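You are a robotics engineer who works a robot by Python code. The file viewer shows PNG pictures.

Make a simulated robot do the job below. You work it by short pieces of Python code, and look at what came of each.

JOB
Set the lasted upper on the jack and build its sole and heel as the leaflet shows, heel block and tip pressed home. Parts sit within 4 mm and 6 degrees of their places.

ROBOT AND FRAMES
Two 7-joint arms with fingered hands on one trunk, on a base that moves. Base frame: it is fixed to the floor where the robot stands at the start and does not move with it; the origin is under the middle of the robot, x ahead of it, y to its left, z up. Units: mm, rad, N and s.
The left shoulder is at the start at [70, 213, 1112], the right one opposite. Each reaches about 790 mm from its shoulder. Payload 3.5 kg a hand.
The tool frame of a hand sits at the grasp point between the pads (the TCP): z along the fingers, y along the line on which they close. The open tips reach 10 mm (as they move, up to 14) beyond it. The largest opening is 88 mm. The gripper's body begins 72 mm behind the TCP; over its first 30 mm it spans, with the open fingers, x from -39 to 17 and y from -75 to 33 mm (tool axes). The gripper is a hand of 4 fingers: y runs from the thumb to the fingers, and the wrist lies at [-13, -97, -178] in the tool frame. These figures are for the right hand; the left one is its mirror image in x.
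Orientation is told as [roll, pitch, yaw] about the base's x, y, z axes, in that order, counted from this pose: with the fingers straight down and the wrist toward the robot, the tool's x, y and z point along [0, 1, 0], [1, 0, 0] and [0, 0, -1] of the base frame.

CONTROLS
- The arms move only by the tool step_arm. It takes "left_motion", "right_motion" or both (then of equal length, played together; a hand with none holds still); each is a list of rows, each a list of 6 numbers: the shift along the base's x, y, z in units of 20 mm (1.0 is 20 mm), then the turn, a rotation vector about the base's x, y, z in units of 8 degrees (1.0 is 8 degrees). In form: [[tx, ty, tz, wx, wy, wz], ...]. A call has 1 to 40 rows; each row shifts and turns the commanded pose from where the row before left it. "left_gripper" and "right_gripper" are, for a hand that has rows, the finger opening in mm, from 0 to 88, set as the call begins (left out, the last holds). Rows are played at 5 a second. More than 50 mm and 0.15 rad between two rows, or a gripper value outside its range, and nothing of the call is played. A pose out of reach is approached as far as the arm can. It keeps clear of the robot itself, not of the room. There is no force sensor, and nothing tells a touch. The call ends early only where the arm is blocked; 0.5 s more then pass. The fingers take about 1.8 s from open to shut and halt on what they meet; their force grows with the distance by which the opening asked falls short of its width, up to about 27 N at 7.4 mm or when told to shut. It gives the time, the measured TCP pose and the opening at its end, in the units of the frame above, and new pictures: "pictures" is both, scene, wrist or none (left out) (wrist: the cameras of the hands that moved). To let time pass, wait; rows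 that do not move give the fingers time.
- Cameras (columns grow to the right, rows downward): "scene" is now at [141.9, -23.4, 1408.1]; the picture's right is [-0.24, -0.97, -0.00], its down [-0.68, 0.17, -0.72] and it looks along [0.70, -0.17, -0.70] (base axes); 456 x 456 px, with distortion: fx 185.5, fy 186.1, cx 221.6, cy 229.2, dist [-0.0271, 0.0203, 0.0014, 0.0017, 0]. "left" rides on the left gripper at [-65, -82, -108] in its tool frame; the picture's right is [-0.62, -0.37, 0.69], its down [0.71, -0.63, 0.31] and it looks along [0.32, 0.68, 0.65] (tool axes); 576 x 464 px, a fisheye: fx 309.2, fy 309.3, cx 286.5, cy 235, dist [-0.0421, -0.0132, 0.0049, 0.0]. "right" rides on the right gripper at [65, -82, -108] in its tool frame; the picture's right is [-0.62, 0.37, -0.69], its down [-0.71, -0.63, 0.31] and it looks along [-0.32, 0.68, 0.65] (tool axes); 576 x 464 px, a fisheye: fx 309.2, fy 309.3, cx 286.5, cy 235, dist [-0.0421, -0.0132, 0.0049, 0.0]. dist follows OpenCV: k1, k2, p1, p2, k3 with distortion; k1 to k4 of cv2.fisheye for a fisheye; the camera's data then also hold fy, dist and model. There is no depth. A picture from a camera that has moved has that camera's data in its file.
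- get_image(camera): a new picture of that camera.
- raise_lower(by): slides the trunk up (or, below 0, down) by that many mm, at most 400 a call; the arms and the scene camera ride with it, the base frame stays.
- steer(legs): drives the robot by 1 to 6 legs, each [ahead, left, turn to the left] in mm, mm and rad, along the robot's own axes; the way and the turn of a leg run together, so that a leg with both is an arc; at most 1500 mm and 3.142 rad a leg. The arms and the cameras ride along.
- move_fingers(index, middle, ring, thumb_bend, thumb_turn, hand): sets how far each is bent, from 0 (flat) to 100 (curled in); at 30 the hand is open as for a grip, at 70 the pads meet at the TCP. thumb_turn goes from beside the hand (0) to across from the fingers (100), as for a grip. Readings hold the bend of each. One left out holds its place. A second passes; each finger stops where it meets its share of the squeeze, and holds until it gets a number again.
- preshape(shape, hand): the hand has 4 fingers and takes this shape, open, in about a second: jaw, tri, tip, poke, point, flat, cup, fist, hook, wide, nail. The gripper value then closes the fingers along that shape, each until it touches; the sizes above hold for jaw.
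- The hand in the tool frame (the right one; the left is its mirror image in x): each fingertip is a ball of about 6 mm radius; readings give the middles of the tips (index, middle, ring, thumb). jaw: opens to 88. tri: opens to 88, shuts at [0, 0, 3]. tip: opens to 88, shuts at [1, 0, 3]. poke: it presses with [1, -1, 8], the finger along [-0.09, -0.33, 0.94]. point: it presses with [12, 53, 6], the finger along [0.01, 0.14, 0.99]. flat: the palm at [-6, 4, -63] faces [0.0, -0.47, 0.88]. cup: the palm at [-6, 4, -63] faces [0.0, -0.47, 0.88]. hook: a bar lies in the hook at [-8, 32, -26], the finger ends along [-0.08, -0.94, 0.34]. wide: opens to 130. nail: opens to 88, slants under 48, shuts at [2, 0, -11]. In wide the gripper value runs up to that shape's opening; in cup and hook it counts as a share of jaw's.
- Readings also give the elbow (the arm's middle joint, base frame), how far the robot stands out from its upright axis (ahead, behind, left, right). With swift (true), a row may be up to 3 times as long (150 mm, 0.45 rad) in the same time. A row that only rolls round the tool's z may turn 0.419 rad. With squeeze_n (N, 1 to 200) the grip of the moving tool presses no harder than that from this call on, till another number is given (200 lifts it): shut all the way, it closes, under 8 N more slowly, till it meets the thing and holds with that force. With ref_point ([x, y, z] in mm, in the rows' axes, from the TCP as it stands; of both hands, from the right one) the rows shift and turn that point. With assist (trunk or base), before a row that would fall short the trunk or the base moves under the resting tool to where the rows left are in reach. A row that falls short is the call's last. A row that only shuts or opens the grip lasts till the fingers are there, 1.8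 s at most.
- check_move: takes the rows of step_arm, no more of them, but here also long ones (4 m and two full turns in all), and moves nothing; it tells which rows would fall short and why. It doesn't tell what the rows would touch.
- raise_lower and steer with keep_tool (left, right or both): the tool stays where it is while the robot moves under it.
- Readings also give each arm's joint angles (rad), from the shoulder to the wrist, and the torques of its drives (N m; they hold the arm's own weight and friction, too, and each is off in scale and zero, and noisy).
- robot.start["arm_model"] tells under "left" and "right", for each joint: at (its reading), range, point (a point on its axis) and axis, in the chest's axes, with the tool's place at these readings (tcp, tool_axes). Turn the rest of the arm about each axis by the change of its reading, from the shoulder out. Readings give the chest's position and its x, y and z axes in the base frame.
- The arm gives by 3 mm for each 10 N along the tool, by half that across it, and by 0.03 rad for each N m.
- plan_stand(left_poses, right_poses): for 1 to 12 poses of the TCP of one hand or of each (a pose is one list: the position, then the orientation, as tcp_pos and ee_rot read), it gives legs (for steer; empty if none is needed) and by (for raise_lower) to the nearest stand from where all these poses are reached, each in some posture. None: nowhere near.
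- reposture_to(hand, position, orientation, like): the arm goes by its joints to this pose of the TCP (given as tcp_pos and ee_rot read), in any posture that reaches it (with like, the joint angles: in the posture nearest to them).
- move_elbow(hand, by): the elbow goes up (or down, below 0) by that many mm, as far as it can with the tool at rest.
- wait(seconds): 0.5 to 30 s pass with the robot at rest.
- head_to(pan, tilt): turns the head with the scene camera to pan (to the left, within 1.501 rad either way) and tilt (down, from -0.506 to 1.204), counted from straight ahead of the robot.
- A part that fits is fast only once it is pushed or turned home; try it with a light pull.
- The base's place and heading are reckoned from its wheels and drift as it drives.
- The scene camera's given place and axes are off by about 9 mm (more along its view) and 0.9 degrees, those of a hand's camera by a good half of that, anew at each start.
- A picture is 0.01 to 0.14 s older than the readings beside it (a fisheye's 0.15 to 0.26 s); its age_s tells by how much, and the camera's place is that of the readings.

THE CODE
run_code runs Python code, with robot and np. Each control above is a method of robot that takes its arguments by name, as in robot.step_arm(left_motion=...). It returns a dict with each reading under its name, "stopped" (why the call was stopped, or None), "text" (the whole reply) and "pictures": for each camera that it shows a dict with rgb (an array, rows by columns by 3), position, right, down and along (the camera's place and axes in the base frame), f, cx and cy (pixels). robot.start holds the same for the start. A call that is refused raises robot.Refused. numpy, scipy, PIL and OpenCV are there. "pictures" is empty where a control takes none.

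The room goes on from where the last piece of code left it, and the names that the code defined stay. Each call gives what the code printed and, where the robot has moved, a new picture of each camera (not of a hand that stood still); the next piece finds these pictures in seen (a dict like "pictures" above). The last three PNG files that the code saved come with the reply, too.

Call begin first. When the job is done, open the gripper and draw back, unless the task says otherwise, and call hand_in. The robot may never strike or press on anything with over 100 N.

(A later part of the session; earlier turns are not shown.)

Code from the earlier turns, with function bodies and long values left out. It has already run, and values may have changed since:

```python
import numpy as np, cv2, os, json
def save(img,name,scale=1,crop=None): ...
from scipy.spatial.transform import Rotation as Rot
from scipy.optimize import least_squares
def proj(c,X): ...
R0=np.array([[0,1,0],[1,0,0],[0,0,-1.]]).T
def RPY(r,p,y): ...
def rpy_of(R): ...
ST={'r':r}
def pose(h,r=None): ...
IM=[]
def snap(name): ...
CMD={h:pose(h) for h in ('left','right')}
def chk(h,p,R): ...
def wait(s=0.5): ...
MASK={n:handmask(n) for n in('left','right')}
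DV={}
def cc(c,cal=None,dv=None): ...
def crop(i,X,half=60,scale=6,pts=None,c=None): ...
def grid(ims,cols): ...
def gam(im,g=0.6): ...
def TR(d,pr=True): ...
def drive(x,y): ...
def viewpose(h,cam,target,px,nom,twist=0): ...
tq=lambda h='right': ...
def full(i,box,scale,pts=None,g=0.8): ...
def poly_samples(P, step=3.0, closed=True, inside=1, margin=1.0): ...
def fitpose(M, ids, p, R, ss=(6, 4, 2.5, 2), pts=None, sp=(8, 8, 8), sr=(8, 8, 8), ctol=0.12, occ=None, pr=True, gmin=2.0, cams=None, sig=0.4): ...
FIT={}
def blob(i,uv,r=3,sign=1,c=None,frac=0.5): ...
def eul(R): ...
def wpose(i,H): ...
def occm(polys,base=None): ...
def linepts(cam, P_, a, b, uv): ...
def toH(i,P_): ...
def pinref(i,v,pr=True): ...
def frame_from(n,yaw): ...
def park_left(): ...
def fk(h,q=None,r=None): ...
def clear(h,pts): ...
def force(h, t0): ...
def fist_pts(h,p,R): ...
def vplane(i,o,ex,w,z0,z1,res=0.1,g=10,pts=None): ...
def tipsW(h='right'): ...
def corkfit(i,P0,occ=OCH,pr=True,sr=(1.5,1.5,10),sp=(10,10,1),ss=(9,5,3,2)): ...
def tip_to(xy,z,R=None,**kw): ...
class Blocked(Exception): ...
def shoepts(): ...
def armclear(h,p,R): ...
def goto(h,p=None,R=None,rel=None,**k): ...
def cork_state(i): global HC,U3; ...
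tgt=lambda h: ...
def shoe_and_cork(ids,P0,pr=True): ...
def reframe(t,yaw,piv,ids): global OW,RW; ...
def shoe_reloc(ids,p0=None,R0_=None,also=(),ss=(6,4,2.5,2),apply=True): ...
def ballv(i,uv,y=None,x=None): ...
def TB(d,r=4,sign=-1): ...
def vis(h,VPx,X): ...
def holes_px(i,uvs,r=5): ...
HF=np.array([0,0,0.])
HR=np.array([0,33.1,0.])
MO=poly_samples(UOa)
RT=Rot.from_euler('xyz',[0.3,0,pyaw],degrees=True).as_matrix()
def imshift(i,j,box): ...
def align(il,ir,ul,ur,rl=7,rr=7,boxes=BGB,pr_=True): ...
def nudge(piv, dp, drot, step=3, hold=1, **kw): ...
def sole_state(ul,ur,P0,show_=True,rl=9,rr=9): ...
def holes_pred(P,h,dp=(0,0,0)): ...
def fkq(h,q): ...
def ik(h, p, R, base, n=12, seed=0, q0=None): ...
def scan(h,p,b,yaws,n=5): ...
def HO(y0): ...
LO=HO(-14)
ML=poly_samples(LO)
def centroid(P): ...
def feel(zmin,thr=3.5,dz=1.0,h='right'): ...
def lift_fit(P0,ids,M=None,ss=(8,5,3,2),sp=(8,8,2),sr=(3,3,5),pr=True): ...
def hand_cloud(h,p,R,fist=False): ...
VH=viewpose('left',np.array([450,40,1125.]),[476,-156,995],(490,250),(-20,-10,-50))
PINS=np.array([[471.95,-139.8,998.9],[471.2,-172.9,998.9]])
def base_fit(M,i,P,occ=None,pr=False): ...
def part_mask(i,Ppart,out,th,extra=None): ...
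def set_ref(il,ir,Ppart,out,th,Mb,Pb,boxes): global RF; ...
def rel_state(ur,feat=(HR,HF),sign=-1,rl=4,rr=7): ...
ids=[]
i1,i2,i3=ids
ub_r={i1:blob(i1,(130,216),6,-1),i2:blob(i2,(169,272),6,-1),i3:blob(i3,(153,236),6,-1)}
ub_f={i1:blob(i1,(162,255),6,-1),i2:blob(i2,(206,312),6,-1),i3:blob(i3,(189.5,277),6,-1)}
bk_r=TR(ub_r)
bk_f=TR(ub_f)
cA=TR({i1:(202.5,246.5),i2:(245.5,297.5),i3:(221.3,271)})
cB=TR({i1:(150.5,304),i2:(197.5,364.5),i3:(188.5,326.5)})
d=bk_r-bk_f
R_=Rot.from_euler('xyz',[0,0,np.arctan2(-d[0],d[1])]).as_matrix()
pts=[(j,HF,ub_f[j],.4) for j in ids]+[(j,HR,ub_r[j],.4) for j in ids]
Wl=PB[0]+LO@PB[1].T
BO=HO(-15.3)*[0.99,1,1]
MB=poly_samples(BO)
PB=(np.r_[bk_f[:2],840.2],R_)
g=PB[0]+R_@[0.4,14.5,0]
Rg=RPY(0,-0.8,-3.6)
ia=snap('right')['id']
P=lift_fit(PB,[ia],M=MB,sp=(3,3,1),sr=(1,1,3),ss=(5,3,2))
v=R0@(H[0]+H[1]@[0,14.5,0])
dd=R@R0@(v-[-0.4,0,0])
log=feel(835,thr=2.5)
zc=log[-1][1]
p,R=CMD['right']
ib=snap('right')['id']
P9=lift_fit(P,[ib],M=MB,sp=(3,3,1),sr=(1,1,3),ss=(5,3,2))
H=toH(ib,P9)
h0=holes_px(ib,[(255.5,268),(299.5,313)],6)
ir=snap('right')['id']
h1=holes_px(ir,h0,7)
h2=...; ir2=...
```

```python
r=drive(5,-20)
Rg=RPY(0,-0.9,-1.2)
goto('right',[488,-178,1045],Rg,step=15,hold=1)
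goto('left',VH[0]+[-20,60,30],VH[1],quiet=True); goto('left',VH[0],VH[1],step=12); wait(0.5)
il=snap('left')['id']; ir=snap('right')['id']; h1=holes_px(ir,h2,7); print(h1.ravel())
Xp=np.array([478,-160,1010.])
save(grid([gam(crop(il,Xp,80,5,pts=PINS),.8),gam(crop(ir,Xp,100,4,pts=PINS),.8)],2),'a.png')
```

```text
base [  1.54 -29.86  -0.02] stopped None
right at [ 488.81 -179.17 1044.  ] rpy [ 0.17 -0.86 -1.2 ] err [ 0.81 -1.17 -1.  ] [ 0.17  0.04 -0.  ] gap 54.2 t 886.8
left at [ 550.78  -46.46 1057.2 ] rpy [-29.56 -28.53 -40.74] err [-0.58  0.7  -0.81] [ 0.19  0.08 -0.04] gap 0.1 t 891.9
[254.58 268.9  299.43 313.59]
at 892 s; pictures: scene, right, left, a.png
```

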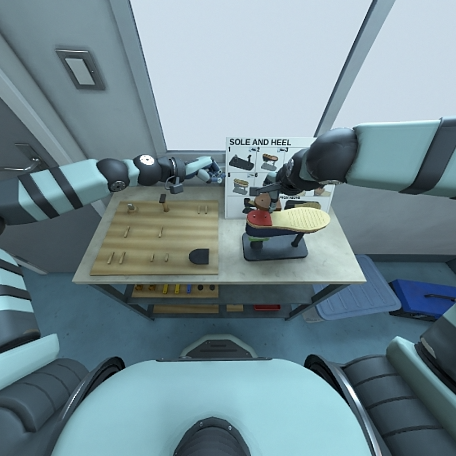

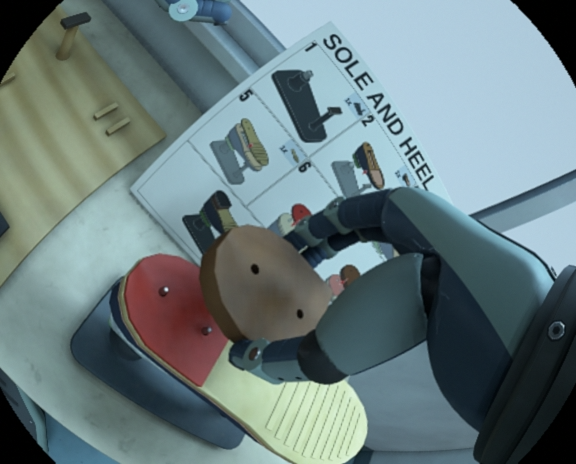

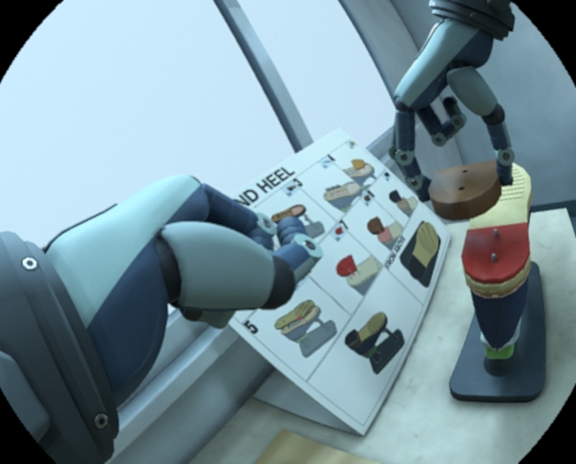

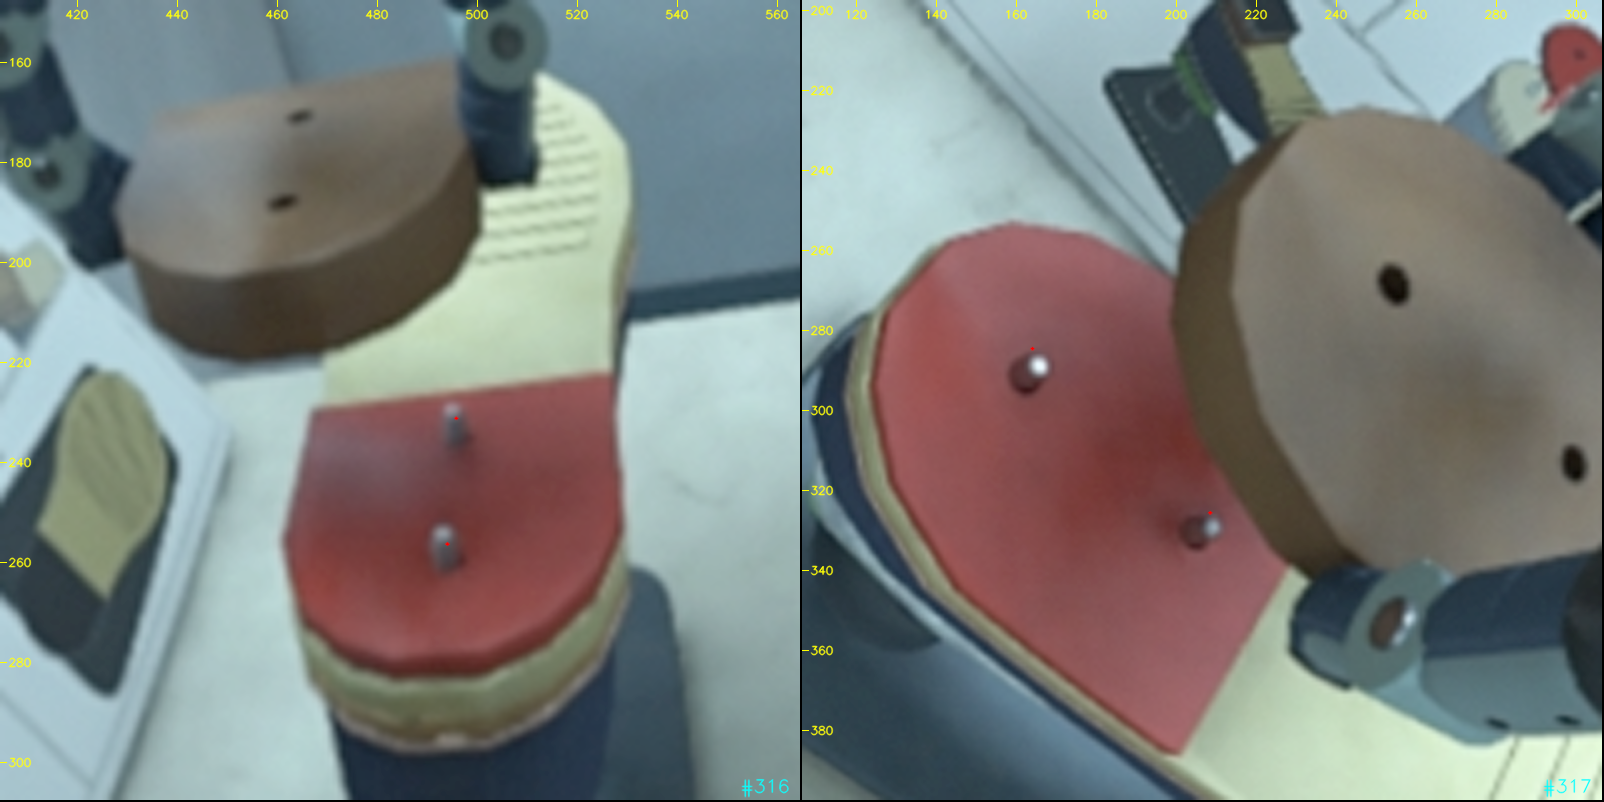

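```python
t_r=TR({il:(493.3,253.5),ir:(165.7,289)}); t_f=TR({il:(495.3,229.3),ir:(209,329.3)})
br=TR({il:(494.3,260),ir:(162.3,291.7)}); bf=TR({il:(496.3,235.3),ir:(205.2,330.8)})
ul=[blob(il,(461,188),3,-1),blob(il,(464.5,171),3,-1)]; ur=h1
hr=TR({il:ul[0],ir:ur[0]}); hf=TR({il:ul[1],ir:ur[1]})
print(t_r-t_f,br-bf,hr-hf)
pts=[(il,HR,ul[0],.3),(il,HF,ul[1],.3),(ir,HR,ur[0],.3),(ir,HF,ur[1],.3)]
PBh=fitpose(MB,[il,ir],hf,wpose(ir,H)[1],ss=(3,2.5,2),pts=pts,sp=(2,2,2),sr=(3,3,3),occ={j:MASK[IM[j]['name']] for j in (il,ir)},ctol=0.15)
occ={j:part_mask(j,PBh,BO,13) for j in (il,ir)}
PLs=fitpose(ML,[il,ir],bf,RT,ss=(3,2.5,2),sp=(2,2,2),sr=(2,2,2),occ=occ,ctol=0.15)
PS=fitpose(MO,[il,ir],PLs[0]-[0,0,4],RT,ss=(3,2.5,2),sp=(1,1,1),sr=(1,1,2),occ={j:np.minimum(occ[j],part_mask(j,PLs,LO,4)) for j in occ},ctol=0.12)
W_=np.vstack([PBh[0]+BO@PBh[1].T,PBh[0]+(BO-[0,0,13])@PBh[1].T,PLs[0]+LO@PLs[1].T])
save(grid([gam(crop(il,Xp,80,5,pts=W_),.8),gam(full(ir,(100,200,380,464),3,pts=W_),.8)],2),'a.png')
REF=(il,ir)
```

```text
[ 471.62 -142.02  999.23] [1.3, 1.8]
[ 470.64 -174.47  999.13] [1.2, 1.8]
[ 471.54 -142.59  993.32] [1.2, 1.7]
[ 470.74 -175.42  993.18] [1.0, 1.5]
[ 488.75 -159.63 1043.46] [1.3, 2.0]
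[ 488.39 -192.55 1043.63] [1.3, 2.1]
[ 0.98 32.45  0.1 ] [ 0.8  32.84  0.14] [ 0.35 32.92 -0.17]
fit p [ 487.94 -192.49 1043.62] rot [-0.13  2.23 -0.31] sd [0.13 0.08 0.1  0.14 0.19 0.28] {316: (52, 0.7), 317: (34, 0.41)}
    pt 316 [1.84 0.54]
    pt 316 [1.59 0.61]
    pt 317 [ 0.79 -0.69]
    pt 317 [ 1.25 -0.67]
fit p [ 470.21 -176.21  993.55] rot [-0.69  0.17 -1.42] sd [0.09 0.07 0.1  0.16 0.35 0.23] {316: (56, 0.68), 317: (48, 0.16)}
fit p [ 471.31 -173.79  989.93] rot [ 0.73  1.6  -1.32] sd [0.26 0.64 0.54 0.22 0.33 0.15] {316: (52, 0.1), 317: (35, 0.16)}
at 892 s; pictures: a.png
```

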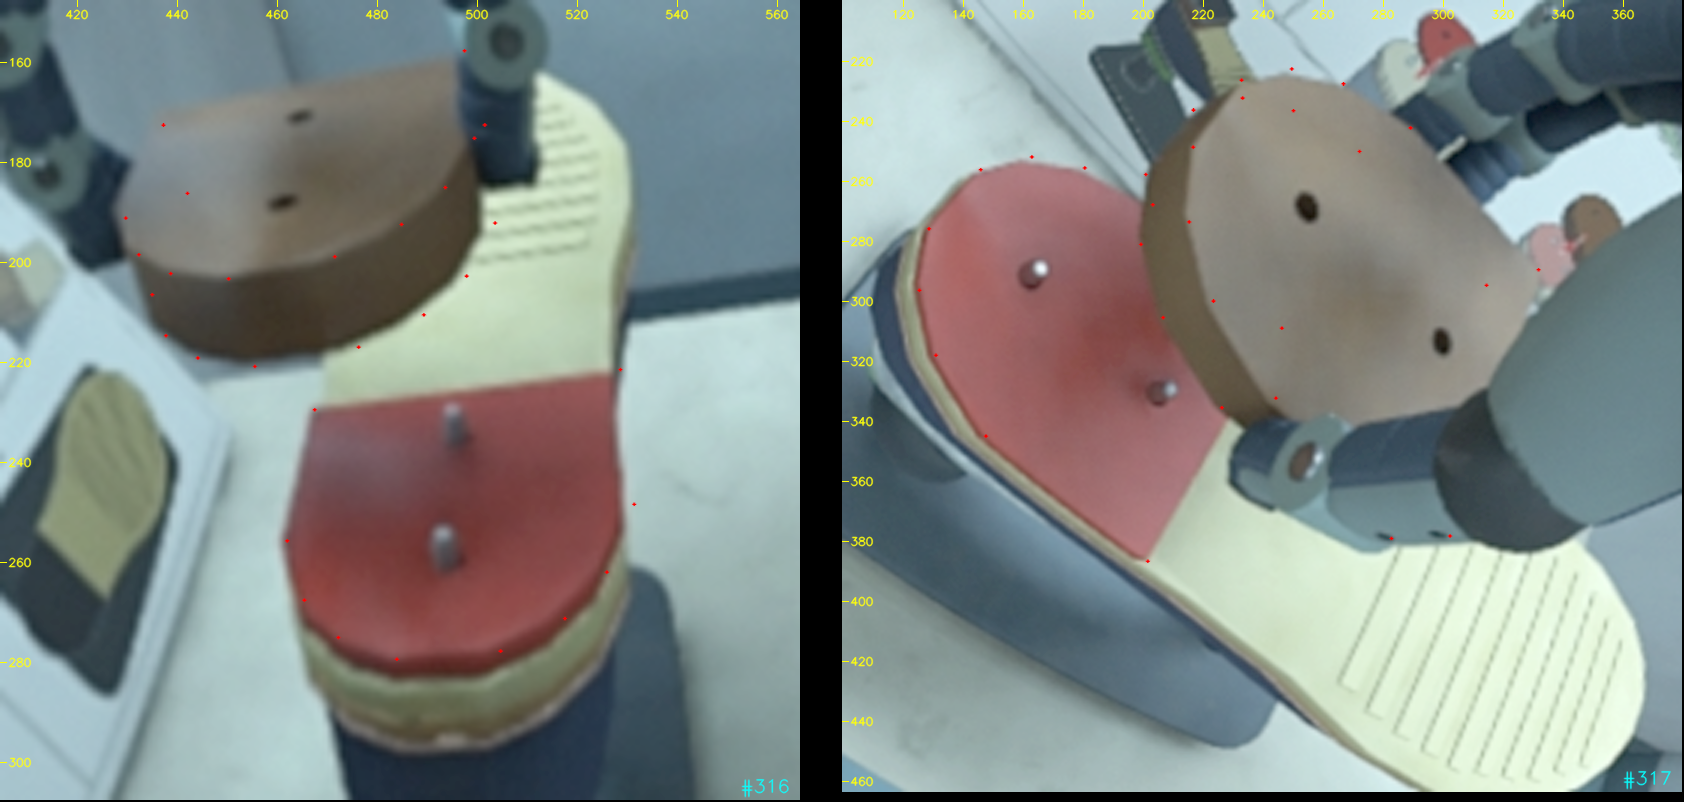

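```python
obs=[((493.3,253.5),(165.7,289)),((495.3,229.3),(209,329.3)),((494.3,260),(162.3,291.7)),((496.3,235.3),(205.2,330.8)),(ul[0],ur[0]),(ul[1],ur[1])]
X0=np.array([t_r,t_f,br,bf,hr,hf])
def f(x):
    cl=cc(il,dv=np.r_[x[:3],0,0,0]); cr=cc(ir); X=x[3:].reshape(-1,3)
    return np.r_[(proj(cl,X)-np.array([o[0] for o in obs])).ravel()/.3,(proj(cr,X)-np.array([o[1] for o in obs])).ravel()/.3,x[:3]/1.5]
s=least_squares(f,np.r_[0,0,0,X0.ravel()]); DV[il]=np.r_[s.x[:3],0,0,0]; X=s.x[3:].reshape(-1,3); print(s.x[:3],X,np.abs(s.fun).max())
hr,hf=X[4],X[5]
PINS=np.array([np.r_[(X[0,:2]+X[2,:2])/2,X[0,2]],np.r_[(X[1,:2]+X[3,:2])/2,X[1,2]]]); m=PINS.mean(0); dv_=(PINS[0]-PINS[1]); dv_*=33.05/np.linalg.norm(dv_); PINS=np.array([m+dv_/2,m-dv_/2]); print(PINS)
PBh=fitpose(MB,[il,ir],hf,wpose(ir,H)[1],ss=(3,2.5,2),pts=pts,sp=(2,2,2),sr=(3,3,3),occ={j:MASK[IM[j]['name']] for j in (il,ir)},ctol=0.15)
PLs=fitpose(ML,[il,ir],X[3],RT,ss=(3,2.5,2),sp=(2,2,2),sr=(2,2,2),occ=occ,ctol=0.15)
set_ref(il,ir,PBh,BO,13,ML,PLs,[(335,250,385,300),(340,310,405,380),(360,190,420,250),(455,330,545,405)])
mid=(hr+hf)/2; pm=PINS.mean(0)
yaw=np.degrees(np.arctan2(-dv_[0],33.05)-np.arctan2(-(hr-hf)[0],33.05)); print(yaw)
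nudge(mid,[pm[0]-mid[0],pm[1]-mid[1],-10],[0,-0.5,yaw],step=6,hold=0)
goto('right',rel=[0,0,pm[2]+13+4.5-mid[2]+10],step=4,hold=1); wait(0.5)
e,yaw,out,ur,il,ir=rel_state(ur,rl=3)
Wl=PLs[0]+LO@PLs[1].T
save(grid([gam(crop(il,Xp,60,6,pts=np.vstack([PINS,Wl])),.8),gam(full(ir,(150,200,350,400),3.6,pts=np.vstack([PINS,Wl])),.8)],2),'a.png')
```

```text
[-1.56  0.26 -1.1 ] [[ 470.9  -141.91  998.54]
 [ 469.9  -174.43  998.41]
 [ 470.82 -142.48  992.61]
 [ 470.05 -175.4   992.45]
 [ 487.93 -159.47 1042.99]
 [ 487.49 -192.29 1043.18]] 1.0421076469207737
[[ 470.87 -142.04  998.54]
 [ 469.97 -175.07  998.41]]
fit p [ 487.77 -192.84 1042.95] rot [-0.75 -0.09 -0.87] sd [0.09 0.07 0.07 0.11 0.14 0.23] {316: (61, 0.16), 317: (38, 0.18)}
    pt 316 [-0.33  0.5 ]
    pt 316 [-0.07  0.15]
    pt 317 [0.02 0.17]
    pt 317 [0.58 0.23]
fit p [ 470.37 -176.5   992.28] rot [-0.76  0.54 -1.16] sd [0.08 0.08 0.1  0.13 0.29 0.2 ] {316: (55, 0.15), 317: (48, 0.22)}
-0.7935830143257454
right at [ 470.45 -161.65 1035.5 ] rpy [ 0.06 -1.32 -1.55] err [-0.21 -0.98  0.5 ] [0.05 0.08 0.45] gap 52.5 t 893.8
right at [ 471.26 -162.81 1017.  ] rpy [ 0.06 -1.32 -1.55] err [ 0.6  -2.14 -0.89] [0.05 0.08 0.45] gap 52.8 t 895.0
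pin-hole rear [ -0.88   0.84 -19.05] front [ -1.2    0.73 -18.86] yaw -0.55 | cam corr [-1.44  0.9  -0.95] sd [0.6  0.41 1.35] bg [-0.  0.] res [-1.4 -1.1 -1.   0.5] ur [[255.7, 268.9], [299.6, 313.4]]
at 896 s; pictures: scene, right, a.png
```

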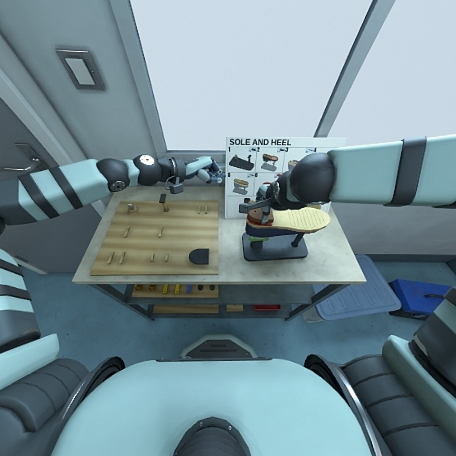

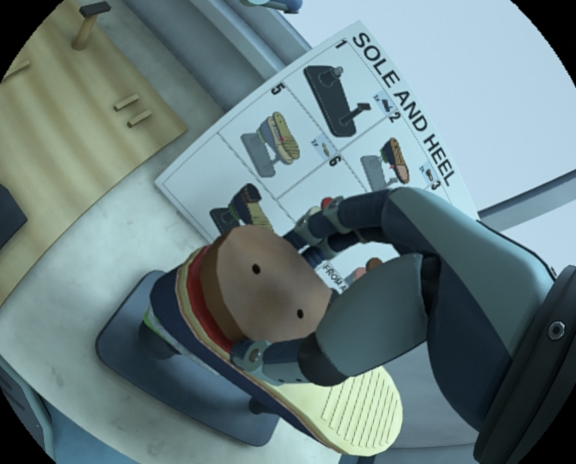

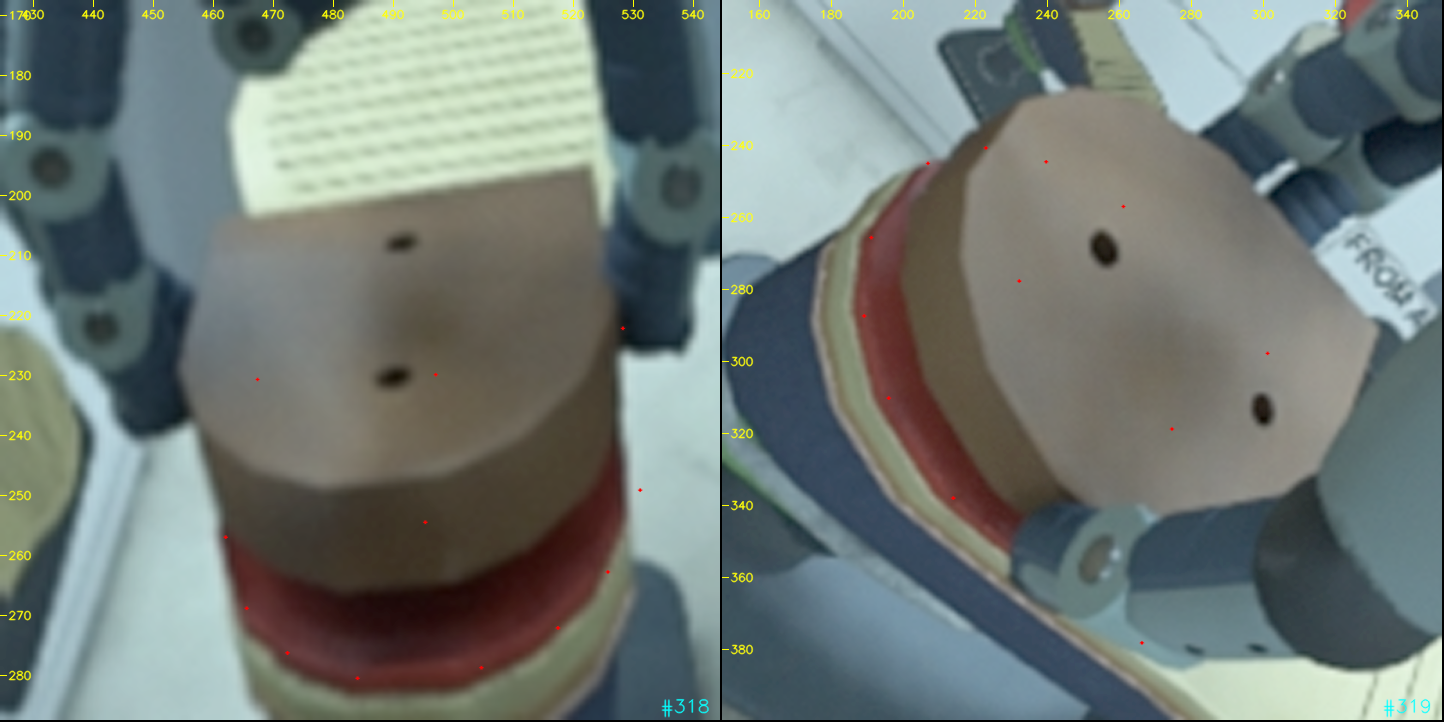

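```python
def tri2(il,ir,ul,ur,d=(0,0,0),s=(0,0)):
    cl=cc(RF['il']); cr=dict(cc(ir)); cr['position']=cr['position']-np.array(d); out=[]
    for k in range(2):
        r=least_squares(lambda X:np.r_[proj(cl,X)-(ul[k]-s),proj(cr,X)-ur[k]],PINS[k]+[0,0,18]); out.append(r.x)
    print('d',d,'pin-hole',(PINS-np.array(out)).round(2).tolist(),r.fun.round(1)); return np.array(out)
ul=[blob(il,(490,230),4,-1),blob(il,(491.3,208),4,-1)]
tri2(il,ir,ul,ur)
# right camera shift from the fixed scene: leaflet and board features, and the outsole's forefoot
for M_,P_b,nm in ((ML,PLs,'lift'),(MO,(PLs[0]-[0,0,4],PLs[1]),'sole')):
    a=base_fit(M_,RF['ir'],P_b,np.minimum(part_mask(RF['ir'],wpose(RF['ir'],RF['H']),BO,13),255 if nm=='lift' else part_mask(RF['ir'],PLs,LO,4))); na=FIT['sd'][:3]
    b=base_fit(M_,ir,a,np.minimum(part_mask(ir,wpose(ir,RF['H']),BO,13),255 if nm=='lift' else part_mask(ir,PLs,LO,4))); print(nm,a[0],b[0],na,FIT['sd'][:3]); tri2(il,ir,ul,ur,b[0]-a[0])
Wd=np.vstack([RF['Pr'][0]+LO@RF['Pr'][1].T,RF['Pr'][0]+(LO-[0,0,4])@RF['Pr'][1].T])
save(grid([gam(full(RF['ir'],(105,245,215,395),5.5,pts=Wd),.7),gam(full(ir,(160,230,270,380),5.5,pts=Wd),.7)],2),'a.png')
```

```text
d (0, 0, 0) pin-hole [[0.15, 0.13, -18.42], [-0.22, 0.11, -18.13]] [-0.1 -0.1 -0.1  0. ]
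lift [ 470.35 -176.47  992.52] [ 468.91 -175.57  991.57] [0.09 0.09 0.25] [0.6  0.41 1.35]
d [-1.44  0.9  -0.95] pin-hole [[-0.92, 0.86, -19.0], [-1.23, 0.76, -18.83]] [-1.4 -1.1 -1.   0.5]
sole [ 470.42 -173.25  985.08] [ 468.97 -174.23  986.69] [0.11 0.22 0.25] [0.13 0.2  0.25]
d [-1.45 -0.98  1.61] pin-hole [[0.63, -2.03, -19.44], [0.37, -3.0, -19.35]] [ 0.3  0.2  0.2 -0.1]
at 896 s; pictures: a.png
```

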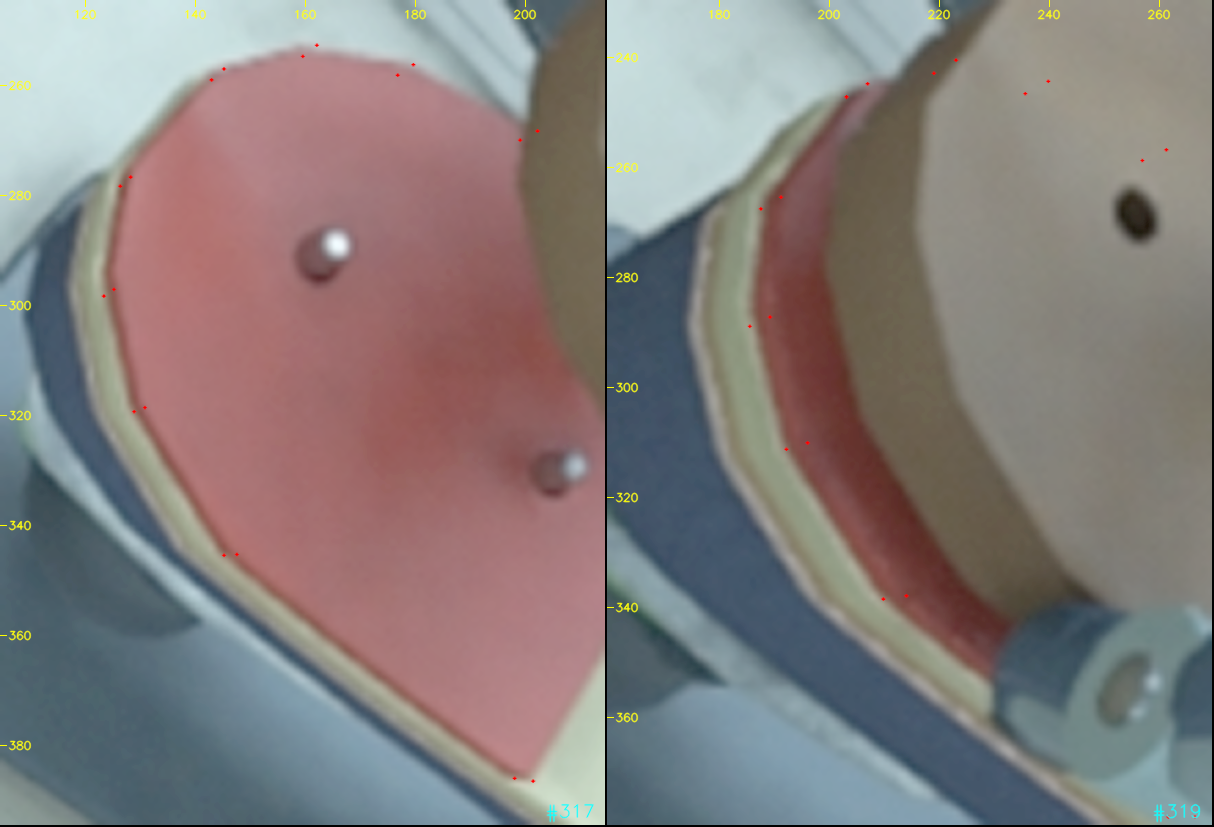

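```python
Msub=ML[(ML[:,0]<3)&(ML[:,1]>12)].copy(); Msub[:,2]-=4
set_ref(RF['il'],RF['ir'],wpose(RF['ir'],RF['H']),BO,13,Msub,PLs,RF['boxes']); print(RF['Pr'][0])
e,yaw,out,ur,il,ir=rel_state(ur,rl=3)
ur0=ur.copy(); ims=[]; t0=tq('right')
for k,dz in enumerate((-3,-2.5)):
    em=e[:,:2].mean(0)
    nudge(out.mean(0),[*(np.clip(em,-1,1)*0.7),dz],[0,0,0.7*yaw if k==0 else 0],step=1.5,quiet=True); wait(0.5); print(force('right',t0))
    e,yaw,out,ur,il,ir=rel_state(ur,rl=3)
    ims+=[gam(crop(il,Xp-[5,0,5],50,4.5),.8),gam(full(ir,(170,210,340,380),2.65),.8)]
    if np.abs(e[:,:2]).max()>1.0 or np.abs(ur-ur0).max()>1.5: break
save(grid(ims[0::2]+ims[1::2],len(ims)//2),'a.png')
```

```text
[ 471.07 -176.56  994.01]
pin-hole rear [ -0.42   0.21 -19.03] front [ -0.75  -0.13 -18.84] yaw -0.56 | cam corr [-1.45  0.59 -0.  ] sd [0.62 0.46 1.42] bg [-0.  0.] res [-0.9 -0.7 -0.6  0.3] ur [[255.7, 268.9], [299.6, 313.5]]
[-0.1  -0.05  0.37]
pin-hole rear [ -0.28   1.   -15.81] front [  0.06   0.48 -16.  ] yaw 0.59 | cam corr [-0.14  1.67  0.41] sd [0.58 0.37 1.27] bg [-0. -0.] res [-0.8 -0.6 -0.6  0.3] ur [[255.5, 269.0], [299.7, 313.9]]
at 897 s; pictures: scene, right, a.png
```

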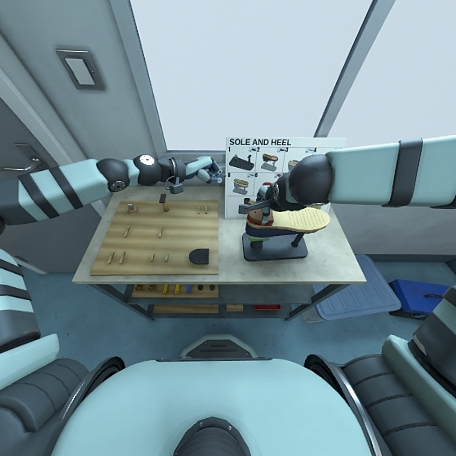

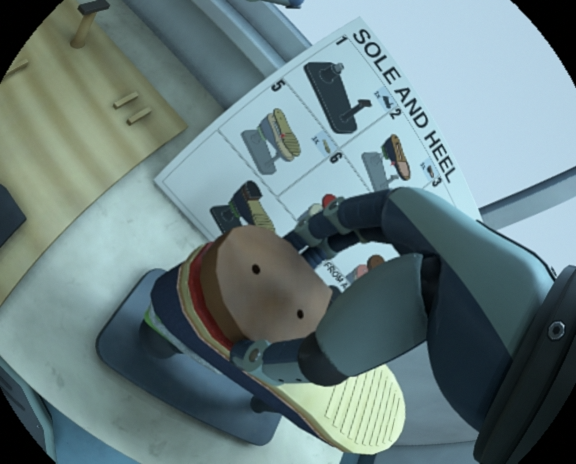

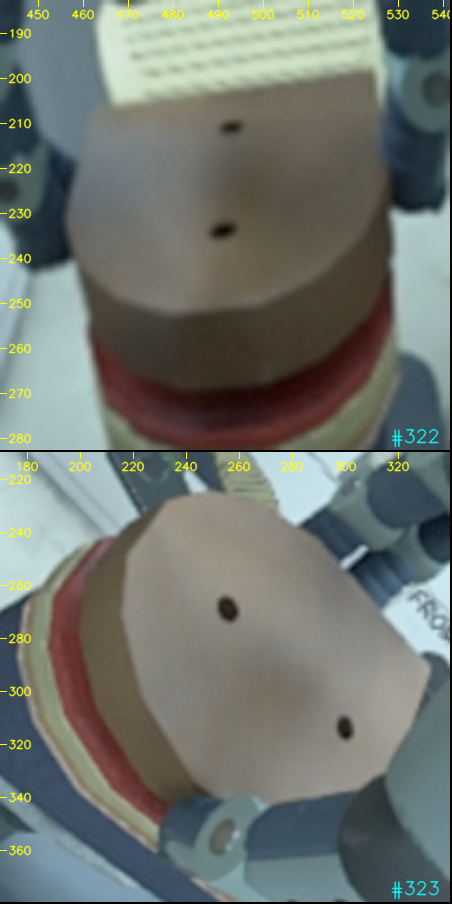

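```python
ims=[]
for k,dz in enumerate((-2,-2,-2)):
    em=e[:,:2].mean(0)
    nudge(out.mean(0),[*(np.clip(em,-1,1)*0.7),dz],[0,0,0.3*yaw if k==0 else 0],step=1.0,quiet=True); wait(0.5); F=force('right',t0); print(F,pose('right')[0],CMD['right'][0])
    e,yaw,out,ur,il,ir=rel_state(ur,rl=3)
    ims+=[gam(crop(il,Xp-[5,0,5],50,4.5),.8),gam(full(ir,(170,210,340,380),2.65),.8)]
    if np.abs(e[:,:2]).max()>1.1 or np.abs(ur-ur0).max()>1.5 or F[2]>4: break
save(grid(ims[0::2]+ims[1::2],len(ims)//2),'a.png')
```

```text
[-0.59  0.09  0.59] [ 470.62 -160.67 1012.9 ] [ 470.16 -160.12 1012.89]
pin-hole rear [ -0.81   0.4  -13.85] front [ -0.48  -0.17 -14.09] yaw 0.58 | cam corr [-0.34 -0.32  0.33] sd [0.61 0.39 1.31] bg [-0.  0.] res [-0.8 -0.7 -0.6  0.3] ur [[255.5, 269.0], [299.7, 313.9]]
[ 1.33 -0.14  1.26] [ 470.77 -160.39 1009.7 ] [ 469.71 -160.04 1010.89]
pin-hole rear [  0.56  -0.83 -11.45] front [  0.61  -0.73 -12.21] yaw 0.08 | cam corr [0. 0. 0.] sd [2. 2. 2.] bg [-0. -0.] res [-0.2 -0.2 -0.2  0.1] ur [[255.0, 269.1], [300.6, 313.4]]
[ 0.65 -0.1   0.12] [ 470.51 -162.48 1009.2 ] [ 470.13 -160.59 1008.89]
pin-hole rear [ -1.05  -0.18 -10.43] front [ -0.5   -0.17 -10.59] yaw 0.94 | cam corr [ 0.11  0.44 -0.52] sd [0.71 0.57 1.55] bg [-0.  0.] res [-1.3 -1.1 -1.   0.4] ur [[255.0, 267.8], [299.3, 313.3]]
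at 902 s; pictures: scene, right, a.png
```

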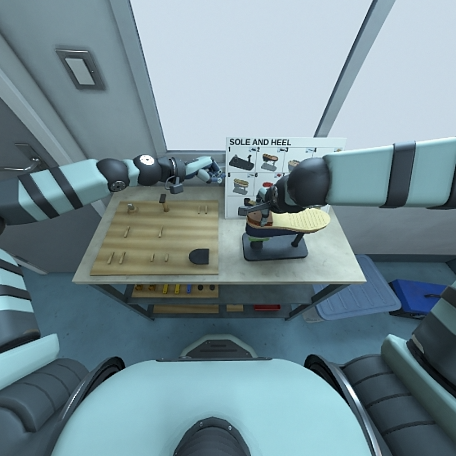

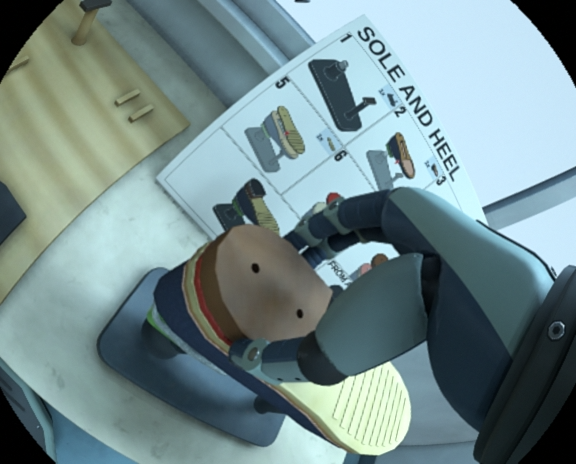

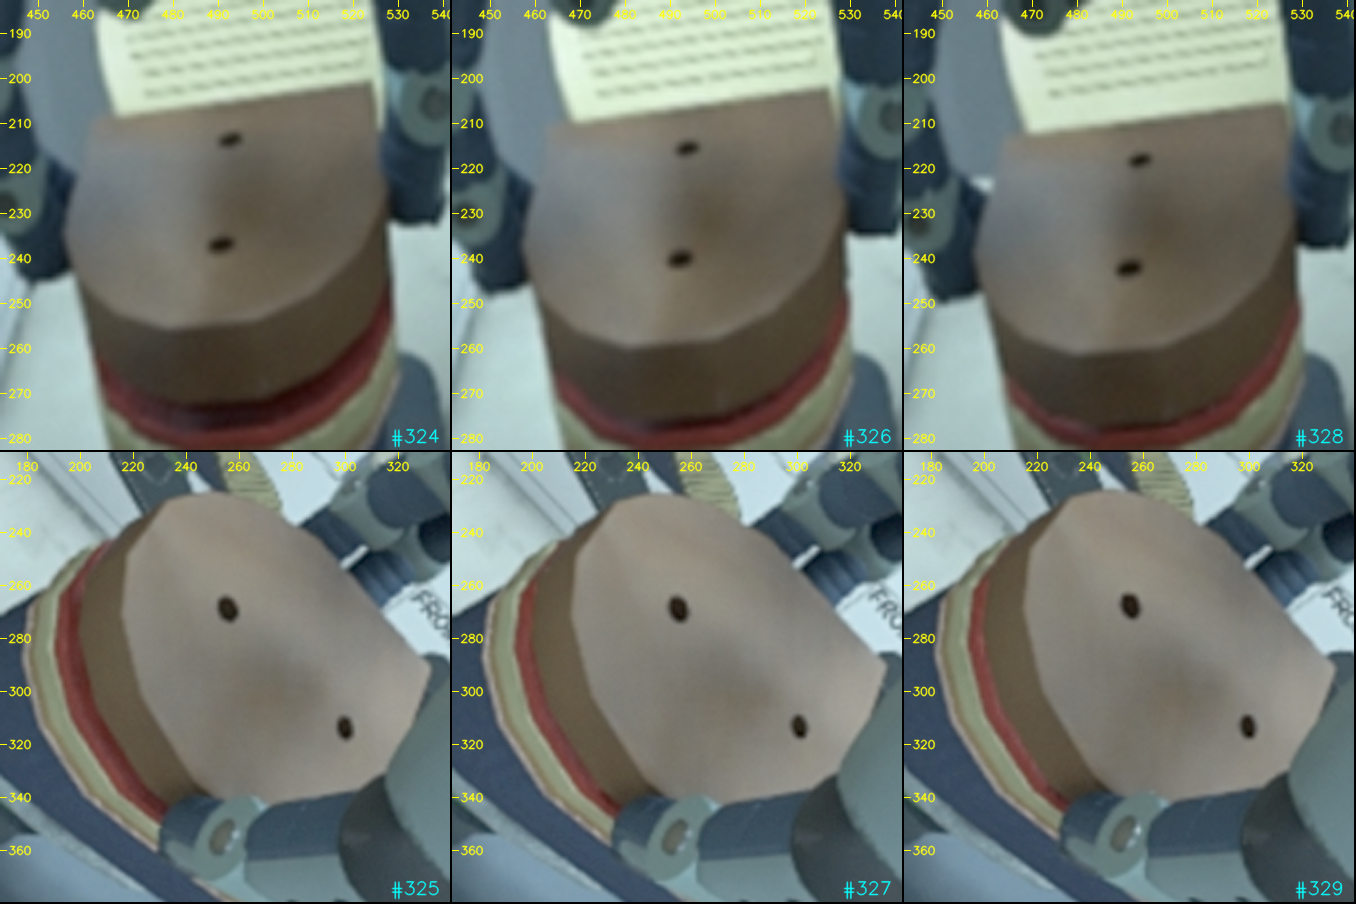

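```python
ims=[]
for k,dz in enumerate((-1.5,-1.5,-1.5)):
    goto('right',rel=[0,0,dz],step=1.0,hold=1,quiet=True); wait(0.5); F=force('right',t0); print(F,pose('right')[0],CMD['right'][0],ST['r']['right_finger_gap'])
    il=snap('left')['id']; ir=snap('right')['id']; ur=holes_px(ir,ur,7); ul=[blob(il,u+[0,1.5],4,-1) for u in (ul if k else [np.array([491.5,242]),np.array([494,218.])])]
    out=tri2(il,ir,ul,ur); print('  ',np.round(ul,1).tolist(),ur.round(1).tolist())
    ims+=[gam(crop(il,Xp-[5,0,8],50,4.5),.8),gam(full(ir,(170,210,340,380),2.65),.8)]
    if np.abs(ur-ur0).max()>2.5 or F[2]>4: break
save(grid(ims[0::2]+ims[1::2],len(ims)//2),'a.png')
```

```text
[ 0.34 -0.28  0.51] [ 470.04 -161.07 1008.8 ] [ 470.13 -160.59 1007.39] 53.5
d (0, 0, 0) pin-hole [[0.09, 0.7, -6.86], [0.48, 0.81, -6.73]] [ 0.5  0.4  0.4 -0.2]
   [[491.8, 244.0], [494.1, 220.3]] [[255.5, 268.4], [299.5, 313.6]]
[ 1.   -0.1   3.72] [ 469.85 -161.04 1008.3 ] [ 470.13 -160.59 1005.89] 53.4
d (0, 0, 0) pin-hole [[-0.28, -0.28, -8.17], [0.03, -0.33, -8.06]] [-0.3 -0.3 -0.3  0.1]
   [[492.0, 244.0], [494.2, 220.3]] [[256.1, 268.2], [300.2, 313.4]]
[0.89 0.06 6.1 ] [ 470.09 -161.39 1008.3 ] [ 470.13 -160.59 1004.39] 53.4
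d (0, 0, 0) pin-hole [[-0.74, 0.21, -8.31], [-0.33, 0.24, -8.16]] [-0.3 -0.3 -0.2  0.1]
   [[491.2, 243.4], [493.7, 219.8]] [[256.6, 268.0], [300.7, 313.4]]
at 905 s; pictures: scene, a.png
```

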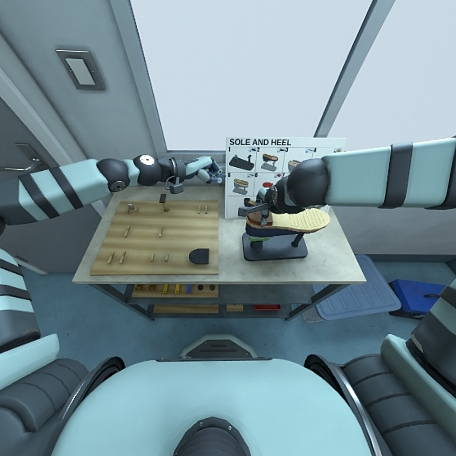

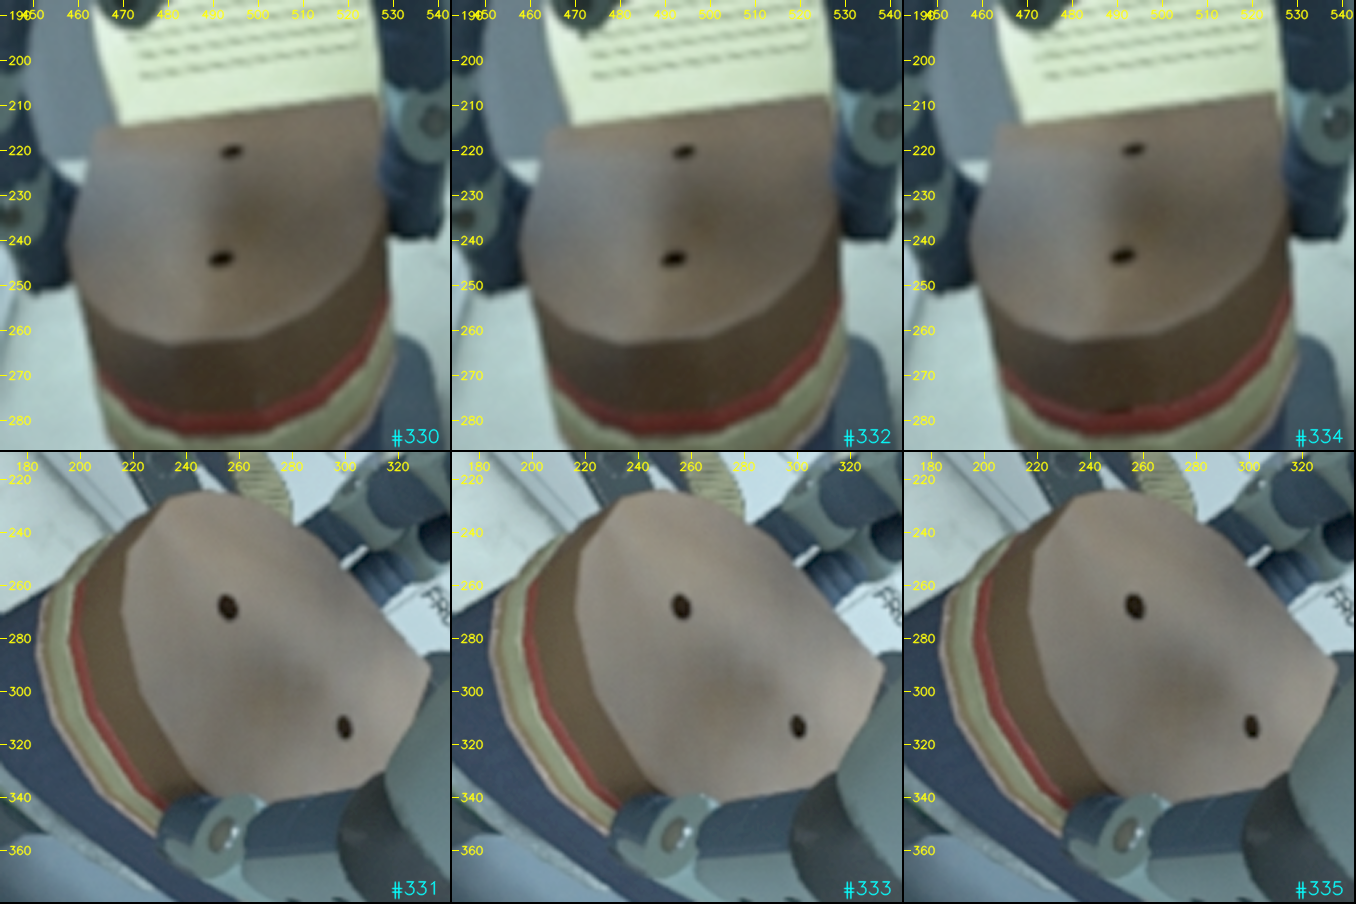

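```python
goto('right',rel=[0,0,3],step=1.5,hold=1)
goto('right',grip=76,hold=6)
goto('right',rel=[0,0,45],step=8,hold=1); wait(0.5)
il=snap('left')['id']; ir=snap('right')['id']
SHOETOP=[26,8]
VL=viewpose('left',np.array([462,15,1000.]),[471,-140,996],(480,215),(-15,-50,-55))
A=hand_cloud('left',*VL,fist=True); print(VL[0],rpy_of(VL[1]),'xmax',A[:,0].max(),'zmin',A[:,2].min(),'shoe',np.linalg.norm(A[:,None]-shoepts()[None],axis=2).min(),chk('left',*VL)[:50])
B=hand_cloud('right',np.array([470,-160,1000.]),RPY(0,0,0)); print(np.linalg.norm(A[:,None]-B[None],axis=2).min())
save(grid([gam(crop(il,Xp-[5,0,8],50,7),.8),gam(full(ir,(100,220,280,400),3.9),.8)],2),'a.png')
```

```text
right at [ 470.09 -161.39 1008.9 ] rpy [-0.   -1.26 -2.35] err [-0.03 -0.8   1.51] [-0.01  0.14 -0.14] gap 53.5 t 906.1
right at [ 469.93 -161.16 1008.9 ] rpy [ 0.06 -1.38 -2.24] err [-0.2  -0.56  1.51] [ 0.04  0.02 -0.02] gap 76.6 t 908.7
right at [ 471.19 -163.2  1052.8 ] rpy [ 0.06 -1.38 -2.24] err [ 1.07 -2.61  0.41] [ 0.04  0.02 -0.02] gap 76.6 t 910.6
[ 555.5  -100.67 1015.4 ] [-28.35 -61.24 -52.1 ] xmax 601.9121499652227 zmin 965.0799007271568 shoe 54.57398045670917 every row is in reach
left fingertips at the last 
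31.146533426319266
at 911 s; pictures: scene, right, a.png
```

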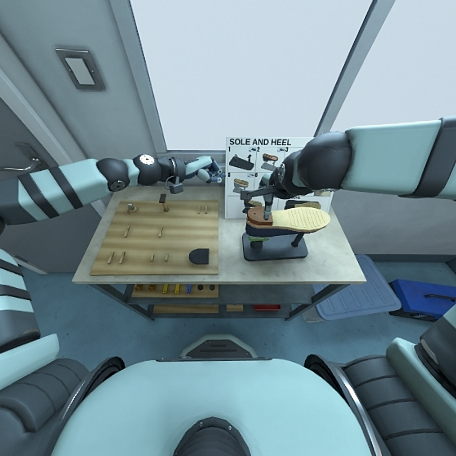

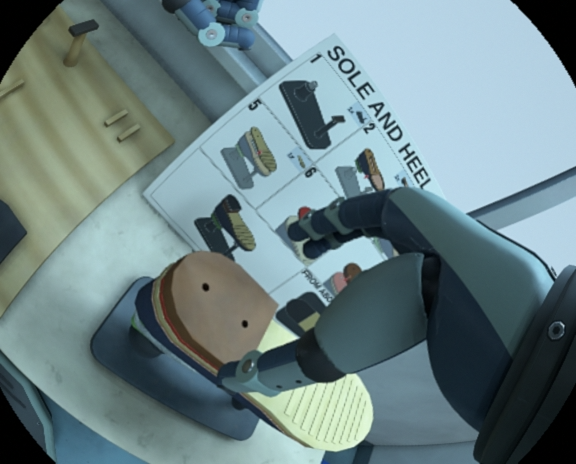

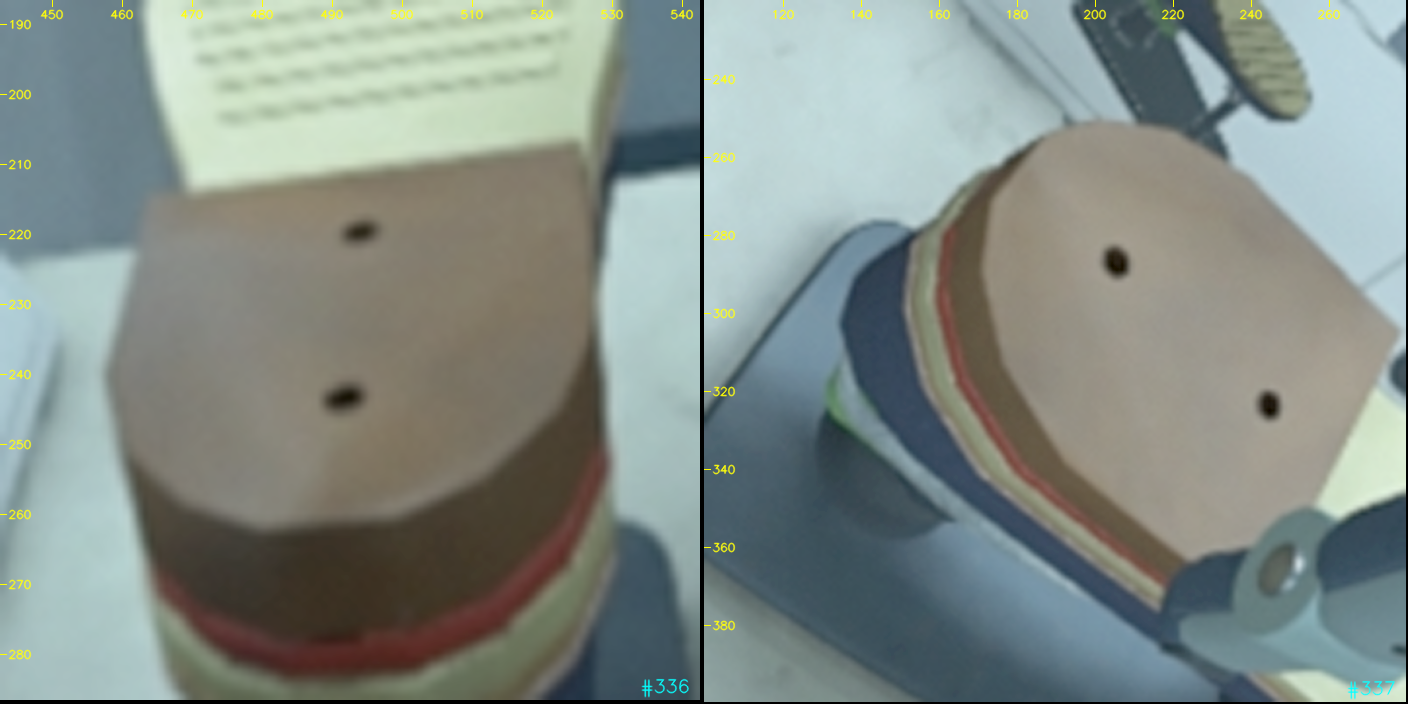

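```python
ST['r']=robot.preshape(shape='poke',hand='right')
goto('right',[470,-160,1055],RPY(0,0,0),grip=0,squeeze_n=200,hold=2)
VL=viewpose('left',np.array([462,25,998.]),[471,-140,996],(480,215),(-15,-50,-55))
goto('left',VL[0]+[0,45,20],VL[1],step=15,rstep=4,quiet=True); goto('left',VL[0],VL[1],step=12); wait(0.5)
il=snap('left')['id']; L0=il
print(ST['r']['right_fingertips'],ST['r']['right_shape'])
save(gam(crop(il,[471,-140,996],60,8),.8),'a.png')
```

```text
right at [ 471.35 -160.59 1055.3 ] rpy [ 0.06  0.17 -0.23] err [ 1.35 -0.59  0.3 ] [ 0.06  0.17 -0.23] gap 0.0 t 913.4
left at [ 555.83  -90.18 1017.  ] rpy [-29.74 -62.05 -50.99] err [0.75 0.59 1.91] [-0.27  0.08  0.08] gap 0.1 t 916.9
[[2.3, 0.8, 3.0], [-6.8, -2.3, -38.9], [-20.8, -6.4, -47.2], [5.1, -2.3, -35.5]] poke
at 917 s; pictures: scene, right, left, a.png
```

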